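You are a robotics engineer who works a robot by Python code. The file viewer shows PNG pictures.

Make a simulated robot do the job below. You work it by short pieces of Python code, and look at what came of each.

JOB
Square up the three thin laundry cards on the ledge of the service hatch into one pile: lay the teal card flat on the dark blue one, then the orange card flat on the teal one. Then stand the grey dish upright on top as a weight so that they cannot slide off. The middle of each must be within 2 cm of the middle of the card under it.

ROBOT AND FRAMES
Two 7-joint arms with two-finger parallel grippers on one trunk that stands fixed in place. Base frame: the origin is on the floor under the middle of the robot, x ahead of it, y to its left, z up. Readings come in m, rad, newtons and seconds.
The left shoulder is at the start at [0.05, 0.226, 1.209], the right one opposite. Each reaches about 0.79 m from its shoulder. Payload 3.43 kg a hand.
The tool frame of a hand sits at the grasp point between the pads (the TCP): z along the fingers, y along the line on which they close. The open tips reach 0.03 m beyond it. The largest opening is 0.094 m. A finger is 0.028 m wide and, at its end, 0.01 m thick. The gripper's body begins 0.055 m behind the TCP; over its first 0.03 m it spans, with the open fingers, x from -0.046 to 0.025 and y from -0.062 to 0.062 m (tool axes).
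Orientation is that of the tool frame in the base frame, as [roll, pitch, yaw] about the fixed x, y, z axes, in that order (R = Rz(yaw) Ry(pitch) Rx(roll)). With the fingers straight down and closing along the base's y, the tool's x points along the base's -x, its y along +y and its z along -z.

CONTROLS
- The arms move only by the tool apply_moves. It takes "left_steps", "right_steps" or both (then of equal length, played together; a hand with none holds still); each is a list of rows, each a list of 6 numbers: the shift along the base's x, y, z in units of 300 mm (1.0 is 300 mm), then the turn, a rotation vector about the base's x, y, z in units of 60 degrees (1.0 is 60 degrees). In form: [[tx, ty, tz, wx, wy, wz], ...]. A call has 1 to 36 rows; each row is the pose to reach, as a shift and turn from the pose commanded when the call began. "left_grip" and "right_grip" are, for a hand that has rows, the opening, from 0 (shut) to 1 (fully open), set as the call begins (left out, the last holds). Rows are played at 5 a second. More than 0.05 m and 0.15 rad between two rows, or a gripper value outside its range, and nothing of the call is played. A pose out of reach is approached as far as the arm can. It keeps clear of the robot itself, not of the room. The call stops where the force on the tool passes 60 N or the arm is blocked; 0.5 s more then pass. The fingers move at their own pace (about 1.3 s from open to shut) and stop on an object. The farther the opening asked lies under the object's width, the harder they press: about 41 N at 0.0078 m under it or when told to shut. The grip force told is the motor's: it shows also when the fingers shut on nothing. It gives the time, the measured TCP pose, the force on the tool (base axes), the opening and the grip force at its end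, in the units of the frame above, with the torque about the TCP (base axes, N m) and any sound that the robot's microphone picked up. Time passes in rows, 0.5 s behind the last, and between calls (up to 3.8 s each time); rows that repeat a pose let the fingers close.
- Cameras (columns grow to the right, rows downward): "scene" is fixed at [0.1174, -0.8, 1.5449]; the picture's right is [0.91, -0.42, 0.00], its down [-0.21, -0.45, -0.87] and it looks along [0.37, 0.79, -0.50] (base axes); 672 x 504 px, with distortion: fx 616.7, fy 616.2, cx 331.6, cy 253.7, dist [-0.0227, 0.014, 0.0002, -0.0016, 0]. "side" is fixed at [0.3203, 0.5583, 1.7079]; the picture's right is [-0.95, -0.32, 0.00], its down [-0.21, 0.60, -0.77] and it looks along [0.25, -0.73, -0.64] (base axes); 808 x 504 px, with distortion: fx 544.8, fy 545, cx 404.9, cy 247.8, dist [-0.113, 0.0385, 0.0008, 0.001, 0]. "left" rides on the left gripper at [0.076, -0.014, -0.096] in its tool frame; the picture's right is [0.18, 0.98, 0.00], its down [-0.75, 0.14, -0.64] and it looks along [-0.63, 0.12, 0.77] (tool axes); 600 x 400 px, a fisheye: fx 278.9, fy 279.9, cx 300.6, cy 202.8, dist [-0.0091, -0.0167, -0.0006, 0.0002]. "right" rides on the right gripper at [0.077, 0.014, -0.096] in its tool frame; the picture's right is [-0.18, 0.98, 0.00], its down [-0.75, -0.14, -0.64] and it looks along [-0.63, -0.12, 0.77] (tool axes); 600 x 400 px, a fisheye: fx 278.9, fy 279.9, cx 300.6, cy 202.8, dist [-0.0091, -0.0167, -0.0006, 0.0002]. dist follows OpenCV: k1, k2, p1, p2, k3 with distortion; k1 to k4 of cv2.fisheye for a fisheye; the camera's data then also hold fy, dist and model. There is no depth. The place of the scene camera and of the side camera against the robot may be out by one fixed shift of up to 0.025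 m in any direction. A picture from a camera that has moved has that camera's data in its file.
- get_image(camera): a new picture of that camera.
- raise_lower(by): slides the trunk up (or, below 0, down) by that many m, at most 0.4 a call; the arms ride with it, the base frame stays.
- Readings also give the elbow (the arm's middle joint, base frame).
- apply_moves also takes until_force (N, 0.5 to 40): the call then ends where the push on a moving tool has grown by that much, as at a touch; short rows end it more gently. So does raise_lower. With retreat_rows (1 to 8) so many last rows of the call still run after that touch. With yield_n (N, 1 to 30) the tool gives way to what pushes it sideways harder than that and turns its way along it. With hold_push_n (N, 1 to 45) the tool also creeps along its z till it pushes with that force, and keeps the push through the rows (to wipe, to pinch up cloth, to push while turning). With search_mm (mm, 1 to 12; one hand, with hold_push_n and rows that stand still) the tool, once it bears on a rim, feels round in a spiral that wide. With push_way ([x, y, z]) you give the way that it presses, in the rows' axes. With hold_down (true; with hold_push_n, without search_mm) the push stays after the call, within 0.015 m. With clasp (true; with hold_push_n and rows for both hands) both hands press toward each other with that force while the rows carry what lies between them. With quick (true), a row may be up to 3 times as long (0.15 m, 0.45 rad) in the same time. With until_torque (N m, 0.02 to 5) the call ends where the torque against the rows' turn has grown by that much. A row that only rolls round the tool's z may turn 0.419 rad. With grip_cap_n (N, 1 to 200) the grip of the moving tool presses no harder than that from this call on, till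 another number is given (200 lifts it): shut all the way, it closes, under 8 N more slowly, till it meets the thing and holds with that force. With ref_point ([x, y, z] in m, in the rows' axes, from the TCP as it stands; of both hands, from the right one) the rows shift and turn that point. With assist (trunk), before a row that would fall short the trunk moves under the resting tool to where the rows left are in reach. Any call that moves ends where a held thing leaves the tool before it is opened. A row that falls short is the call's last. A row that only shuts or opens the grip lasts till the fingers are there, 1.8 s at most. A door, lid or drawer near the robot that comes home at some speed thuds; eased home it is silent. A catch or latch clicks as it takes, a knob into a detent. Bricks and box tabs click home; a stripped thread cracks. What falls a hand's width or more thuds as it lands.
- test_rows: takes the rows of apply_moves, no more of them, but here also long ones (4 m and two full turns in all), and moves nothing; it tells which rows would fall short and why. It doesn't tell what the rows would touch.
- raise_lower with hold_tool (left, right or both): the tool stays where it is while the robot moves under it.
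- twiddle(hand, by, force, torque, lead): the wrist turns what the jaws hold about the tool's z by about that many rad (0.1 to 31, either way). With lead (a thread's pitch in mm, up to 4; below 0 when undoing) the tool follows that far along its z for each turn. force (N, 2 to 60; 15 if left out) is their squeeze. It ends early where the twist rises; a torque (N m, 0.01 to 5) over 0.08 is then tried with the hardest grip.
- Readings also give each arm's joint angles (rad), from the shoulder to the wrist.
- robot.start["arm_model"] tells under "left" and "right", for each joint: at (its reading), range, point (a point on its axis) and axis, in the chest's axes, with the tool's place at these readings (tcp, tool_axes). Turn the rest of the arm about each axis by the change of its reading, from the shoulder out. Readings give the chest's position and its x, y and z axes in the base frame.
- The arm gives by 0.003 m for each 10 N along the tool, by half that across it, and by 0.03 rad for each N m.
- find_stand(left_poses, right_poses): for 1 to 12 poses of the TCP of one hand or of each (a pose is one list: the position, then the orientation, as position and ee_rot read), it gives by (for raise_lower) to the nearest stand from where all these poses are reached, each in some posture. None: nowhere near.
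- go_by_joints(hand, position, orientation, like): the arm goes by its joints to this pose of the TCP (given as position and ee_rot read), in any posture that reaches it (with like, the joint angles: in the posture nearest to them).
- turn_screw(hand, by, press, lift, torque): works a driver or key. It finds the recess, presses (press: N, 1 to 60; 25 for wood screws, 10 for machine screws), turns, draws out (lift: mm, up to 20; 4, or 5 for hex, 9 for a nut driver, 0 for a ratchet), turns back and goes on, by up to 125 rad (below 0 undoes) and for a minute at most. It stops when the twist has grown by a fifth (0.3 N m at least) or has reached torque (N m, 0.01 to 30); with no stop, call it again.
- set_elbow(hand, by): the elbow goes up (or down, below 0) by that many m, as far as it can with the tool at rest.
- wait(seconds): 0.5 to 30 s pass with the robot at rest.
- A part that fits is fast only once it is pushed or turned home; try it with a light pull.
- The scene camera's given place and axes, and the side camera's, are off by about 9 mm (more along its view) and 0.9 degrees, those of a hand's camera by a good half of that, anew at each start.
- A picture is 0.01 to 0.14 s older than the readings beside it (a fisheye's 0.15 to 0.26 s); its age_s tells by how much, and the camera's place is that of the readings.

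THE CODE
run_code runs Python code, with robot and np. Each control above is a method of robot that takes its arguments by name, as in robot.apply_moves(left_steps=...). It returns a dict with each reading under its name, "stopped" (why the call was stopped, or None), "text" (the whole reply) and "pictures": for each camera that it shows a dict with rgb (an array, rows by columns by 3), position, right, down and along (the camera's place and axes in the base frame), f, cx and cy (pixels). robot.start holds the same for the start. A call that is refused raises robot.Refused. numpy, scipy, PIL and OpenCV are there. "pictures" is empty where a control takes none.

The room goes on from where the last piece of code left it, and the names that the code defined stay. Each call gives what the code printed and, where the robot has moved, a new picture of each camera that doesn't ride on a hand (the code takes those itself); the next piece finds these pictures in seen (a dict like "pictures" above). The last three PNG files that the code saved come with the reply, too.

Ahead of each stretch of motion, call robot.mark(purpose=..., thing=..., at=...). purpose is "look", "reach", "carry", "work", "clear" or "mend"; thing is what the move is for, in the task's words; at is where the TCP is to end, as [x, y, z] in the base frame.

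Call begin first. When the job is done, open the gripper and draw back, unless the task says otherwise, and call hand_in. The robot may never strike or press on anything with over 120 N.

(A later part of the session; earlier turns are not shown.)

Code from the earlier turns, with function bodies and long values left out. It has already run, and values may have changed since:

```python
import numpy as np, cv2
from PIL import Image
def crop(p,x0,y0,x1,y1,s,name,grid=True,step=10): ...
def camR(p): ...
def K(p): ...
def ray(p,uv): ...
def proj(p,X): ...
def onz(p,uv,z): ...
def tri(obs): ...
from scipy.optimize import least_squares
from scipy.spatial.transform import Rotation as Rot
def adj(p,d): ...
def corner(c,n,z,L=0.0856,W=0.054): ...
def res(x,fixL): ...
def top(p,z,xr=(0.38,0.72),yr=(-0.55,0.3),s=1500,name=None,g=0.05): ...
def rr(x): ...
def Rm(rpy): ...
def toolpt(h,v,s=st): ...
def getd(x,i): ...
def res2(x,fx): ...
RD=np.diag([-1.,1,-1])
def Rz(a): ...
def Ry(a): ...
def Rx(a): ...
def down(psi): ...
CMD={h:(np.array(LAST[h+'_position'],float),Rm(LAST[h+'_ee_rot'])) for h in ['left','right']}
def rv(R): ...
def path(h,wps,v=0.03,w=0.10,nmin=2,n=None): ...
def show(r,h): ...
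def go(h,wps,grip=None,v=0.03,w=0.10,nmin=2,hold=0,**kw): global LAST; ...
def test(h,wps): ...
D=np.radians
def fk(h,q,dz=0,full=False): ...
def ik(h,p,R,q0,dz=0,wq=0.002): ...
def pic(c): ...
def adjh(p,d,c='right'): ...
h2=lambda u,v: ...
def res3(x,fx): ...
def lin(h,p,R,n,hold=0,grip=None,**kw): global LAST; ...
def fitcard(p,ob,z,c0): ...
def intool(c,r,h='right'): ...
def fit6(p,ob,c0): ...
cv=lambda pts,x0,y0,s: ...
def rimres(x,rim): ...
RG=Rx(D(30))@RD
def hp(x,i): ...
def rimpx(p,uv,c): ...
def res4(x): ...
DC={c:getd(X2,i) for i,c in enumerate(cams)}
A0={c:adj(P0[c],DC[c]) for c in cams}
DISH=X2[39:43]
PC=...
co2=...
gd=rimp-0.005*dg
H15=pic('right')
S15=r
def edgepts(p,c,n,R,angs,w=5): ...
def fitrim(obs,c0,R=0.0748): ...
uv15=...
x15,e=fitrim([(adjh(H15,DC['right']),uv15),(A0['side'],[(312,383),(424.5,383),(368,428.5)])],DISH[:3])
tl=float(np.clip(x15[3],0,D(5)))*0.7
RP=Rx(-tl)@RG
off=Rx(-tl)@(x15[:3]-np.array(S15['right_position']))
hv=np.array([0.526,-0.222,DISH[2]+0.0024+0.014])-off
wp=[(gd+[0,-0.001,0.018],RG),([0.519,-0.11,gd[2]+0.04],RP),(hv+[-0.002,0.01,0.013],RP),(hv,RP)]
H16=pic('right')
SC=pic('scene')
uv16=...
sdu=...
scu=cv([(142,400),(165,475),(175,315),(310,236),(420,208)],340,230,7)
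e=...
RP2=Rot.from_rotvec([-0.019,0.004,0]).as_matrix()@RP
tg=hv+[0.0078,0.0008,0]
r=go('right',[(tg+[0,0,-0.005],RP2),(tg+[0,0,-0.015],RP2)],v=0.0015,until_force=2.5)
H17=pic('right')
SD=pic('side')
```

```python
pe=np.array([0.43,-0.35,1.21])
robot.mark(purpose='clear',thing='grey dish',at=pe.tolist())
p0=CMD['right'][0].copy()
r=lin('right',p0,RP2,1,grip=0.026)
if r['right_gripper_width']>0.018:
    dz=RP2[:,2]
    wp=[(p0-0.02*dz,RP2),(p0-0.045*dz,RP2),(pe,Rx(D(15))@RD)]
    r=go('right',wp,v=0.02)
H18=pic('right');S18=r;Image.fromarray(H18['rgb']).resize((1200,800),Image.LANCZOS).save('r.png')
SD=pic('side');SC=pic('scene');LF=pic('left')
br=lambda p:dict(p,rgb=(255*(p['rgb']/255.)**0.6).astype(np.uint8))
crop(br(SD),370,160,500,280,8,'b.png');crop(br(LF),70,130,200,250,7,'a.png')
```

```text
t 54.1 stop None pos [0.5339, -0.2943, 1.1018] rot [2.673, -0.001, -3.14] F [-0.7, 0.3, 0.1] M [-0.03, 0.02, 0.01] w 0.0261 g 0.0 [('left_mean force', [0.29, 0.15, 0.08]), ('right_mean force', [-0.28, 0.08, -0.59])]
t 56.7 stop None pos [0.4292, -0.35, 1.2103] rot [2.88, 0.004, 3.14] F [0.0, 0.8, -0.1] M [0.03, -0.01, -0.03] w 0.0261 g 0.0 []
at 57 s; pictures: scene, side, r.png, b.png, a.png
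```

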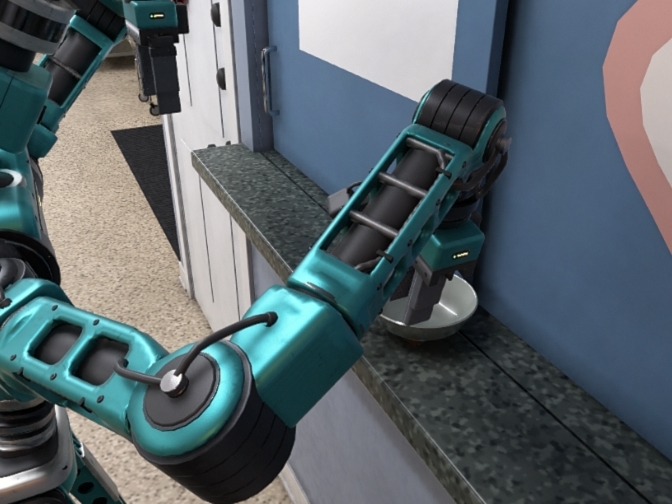

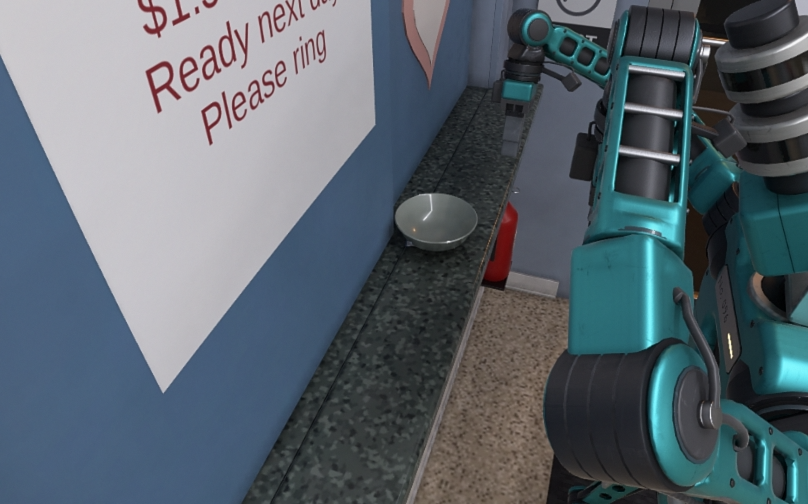

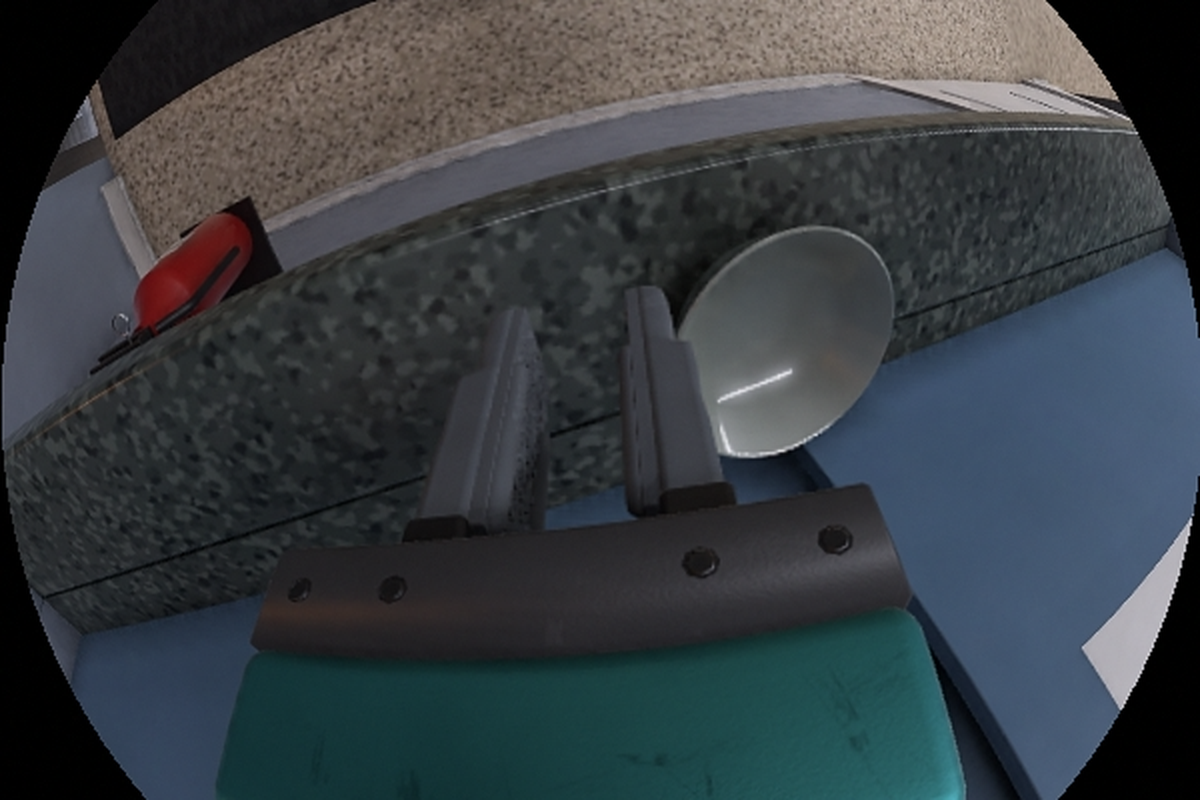

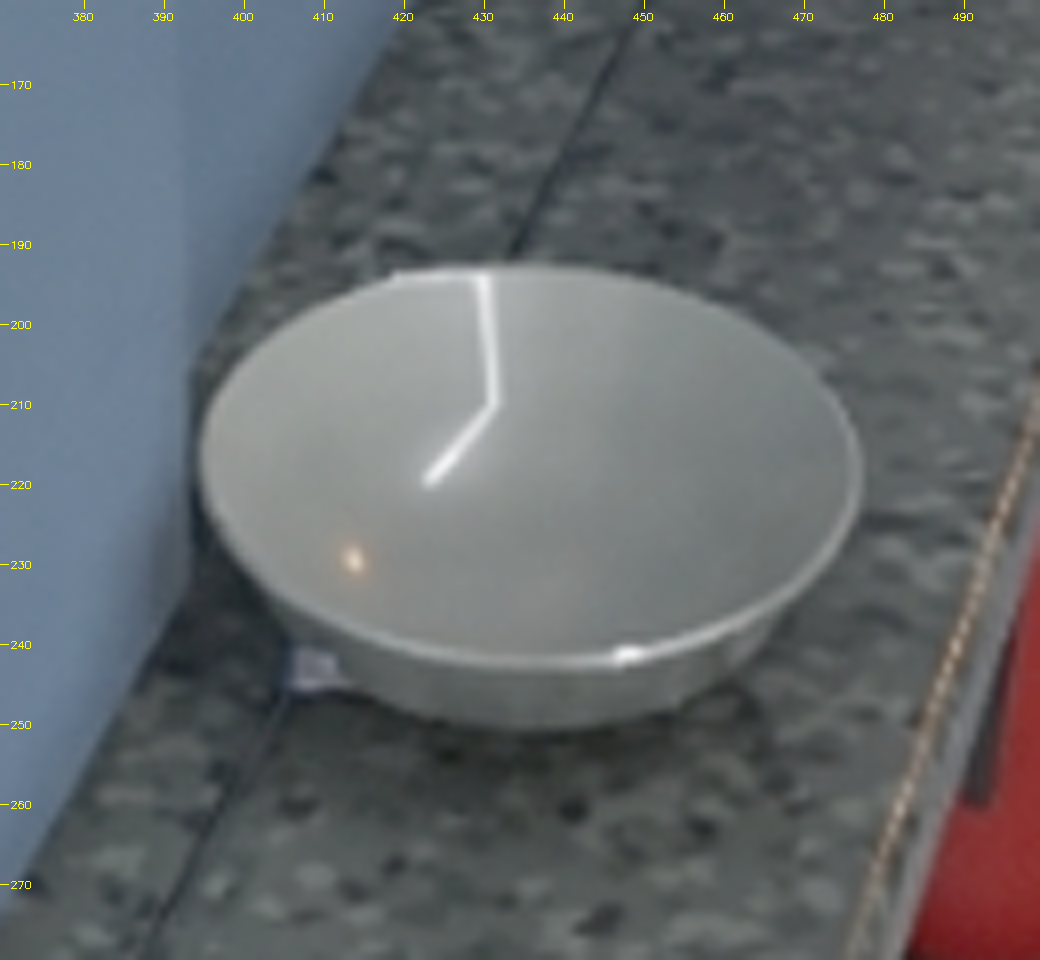

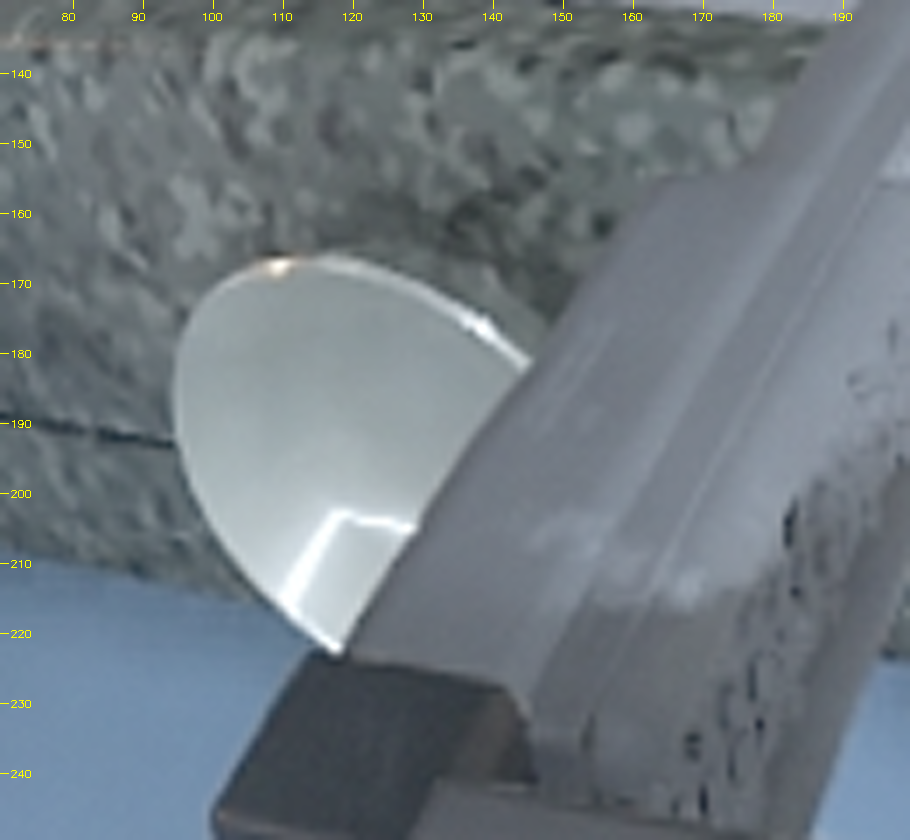

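```python
sdu=cv([(198,460),(265,338),(400,271),(540,263),(760,325),(865,470),(800,592),(640,663),(520,671),(360,642),(245,570)],370,160,8)
hu=cv([(700,287),(750,243),(815,225),(865,241),(894,305),(872,378),(815,437),(750,458)],0,0,2)
xf,e=fitrim([(adjh(H18,DC['right']),hu),(A0['side'],sdu)],[0.533,-0.221,1.097])
print(xf,np.degrees(xf[3:]),e,'gap',np.linalg.norm(xf[:2]-PC[:2])-0.0748,'off orange',np.linalg.norm(xf[:2]-co2[:2]))
crop(br(SC),370,270,490,360,9,'a.png')
```

```text
[ 0.5313 -0.2221  1.0951 -0.0032 -0.0211] [-0.1837 -1.2077] [-0.9 -0.5  0.1 -0.5 -0.7  0.1  0.   0.4 -0.6 -0.3 -0.9 -0.4 -0.4  0.1
  0.9  0.4  0.1 -0.7 -1. ] gap 0.006341092986029487 off orange 0.008846418458830677
at 57 s; pictures: a.png
```

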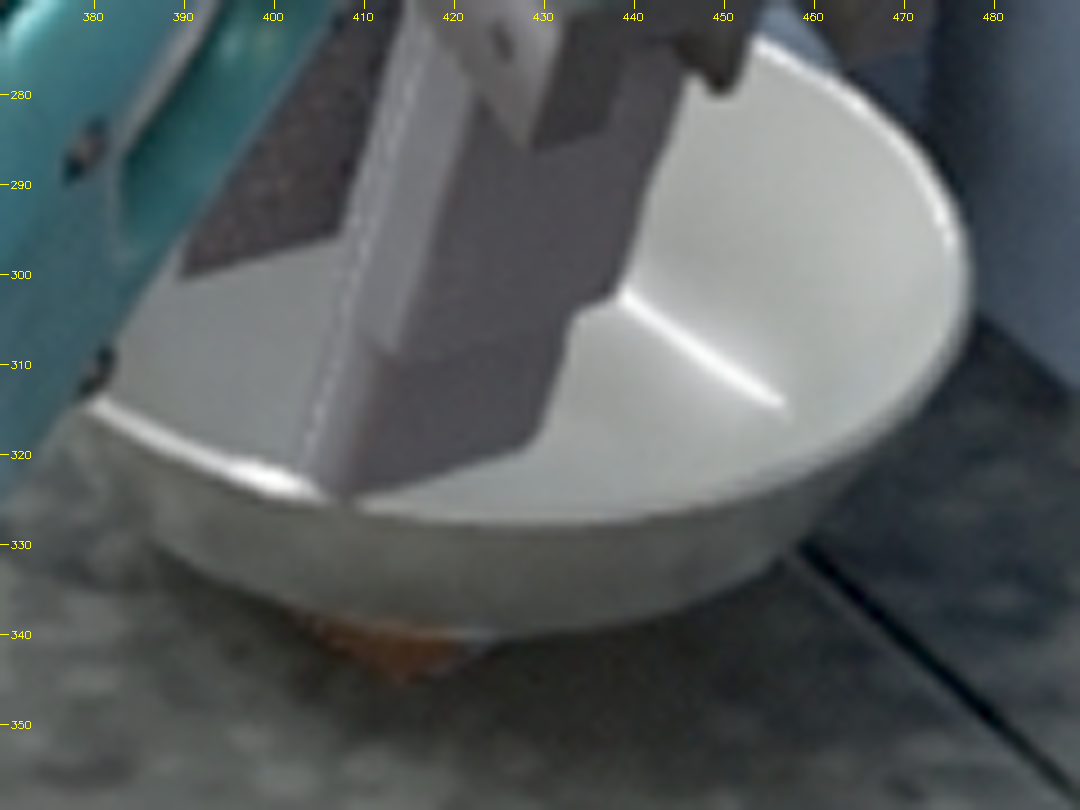

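Request:
hand_in()

```text
Handed in.
```

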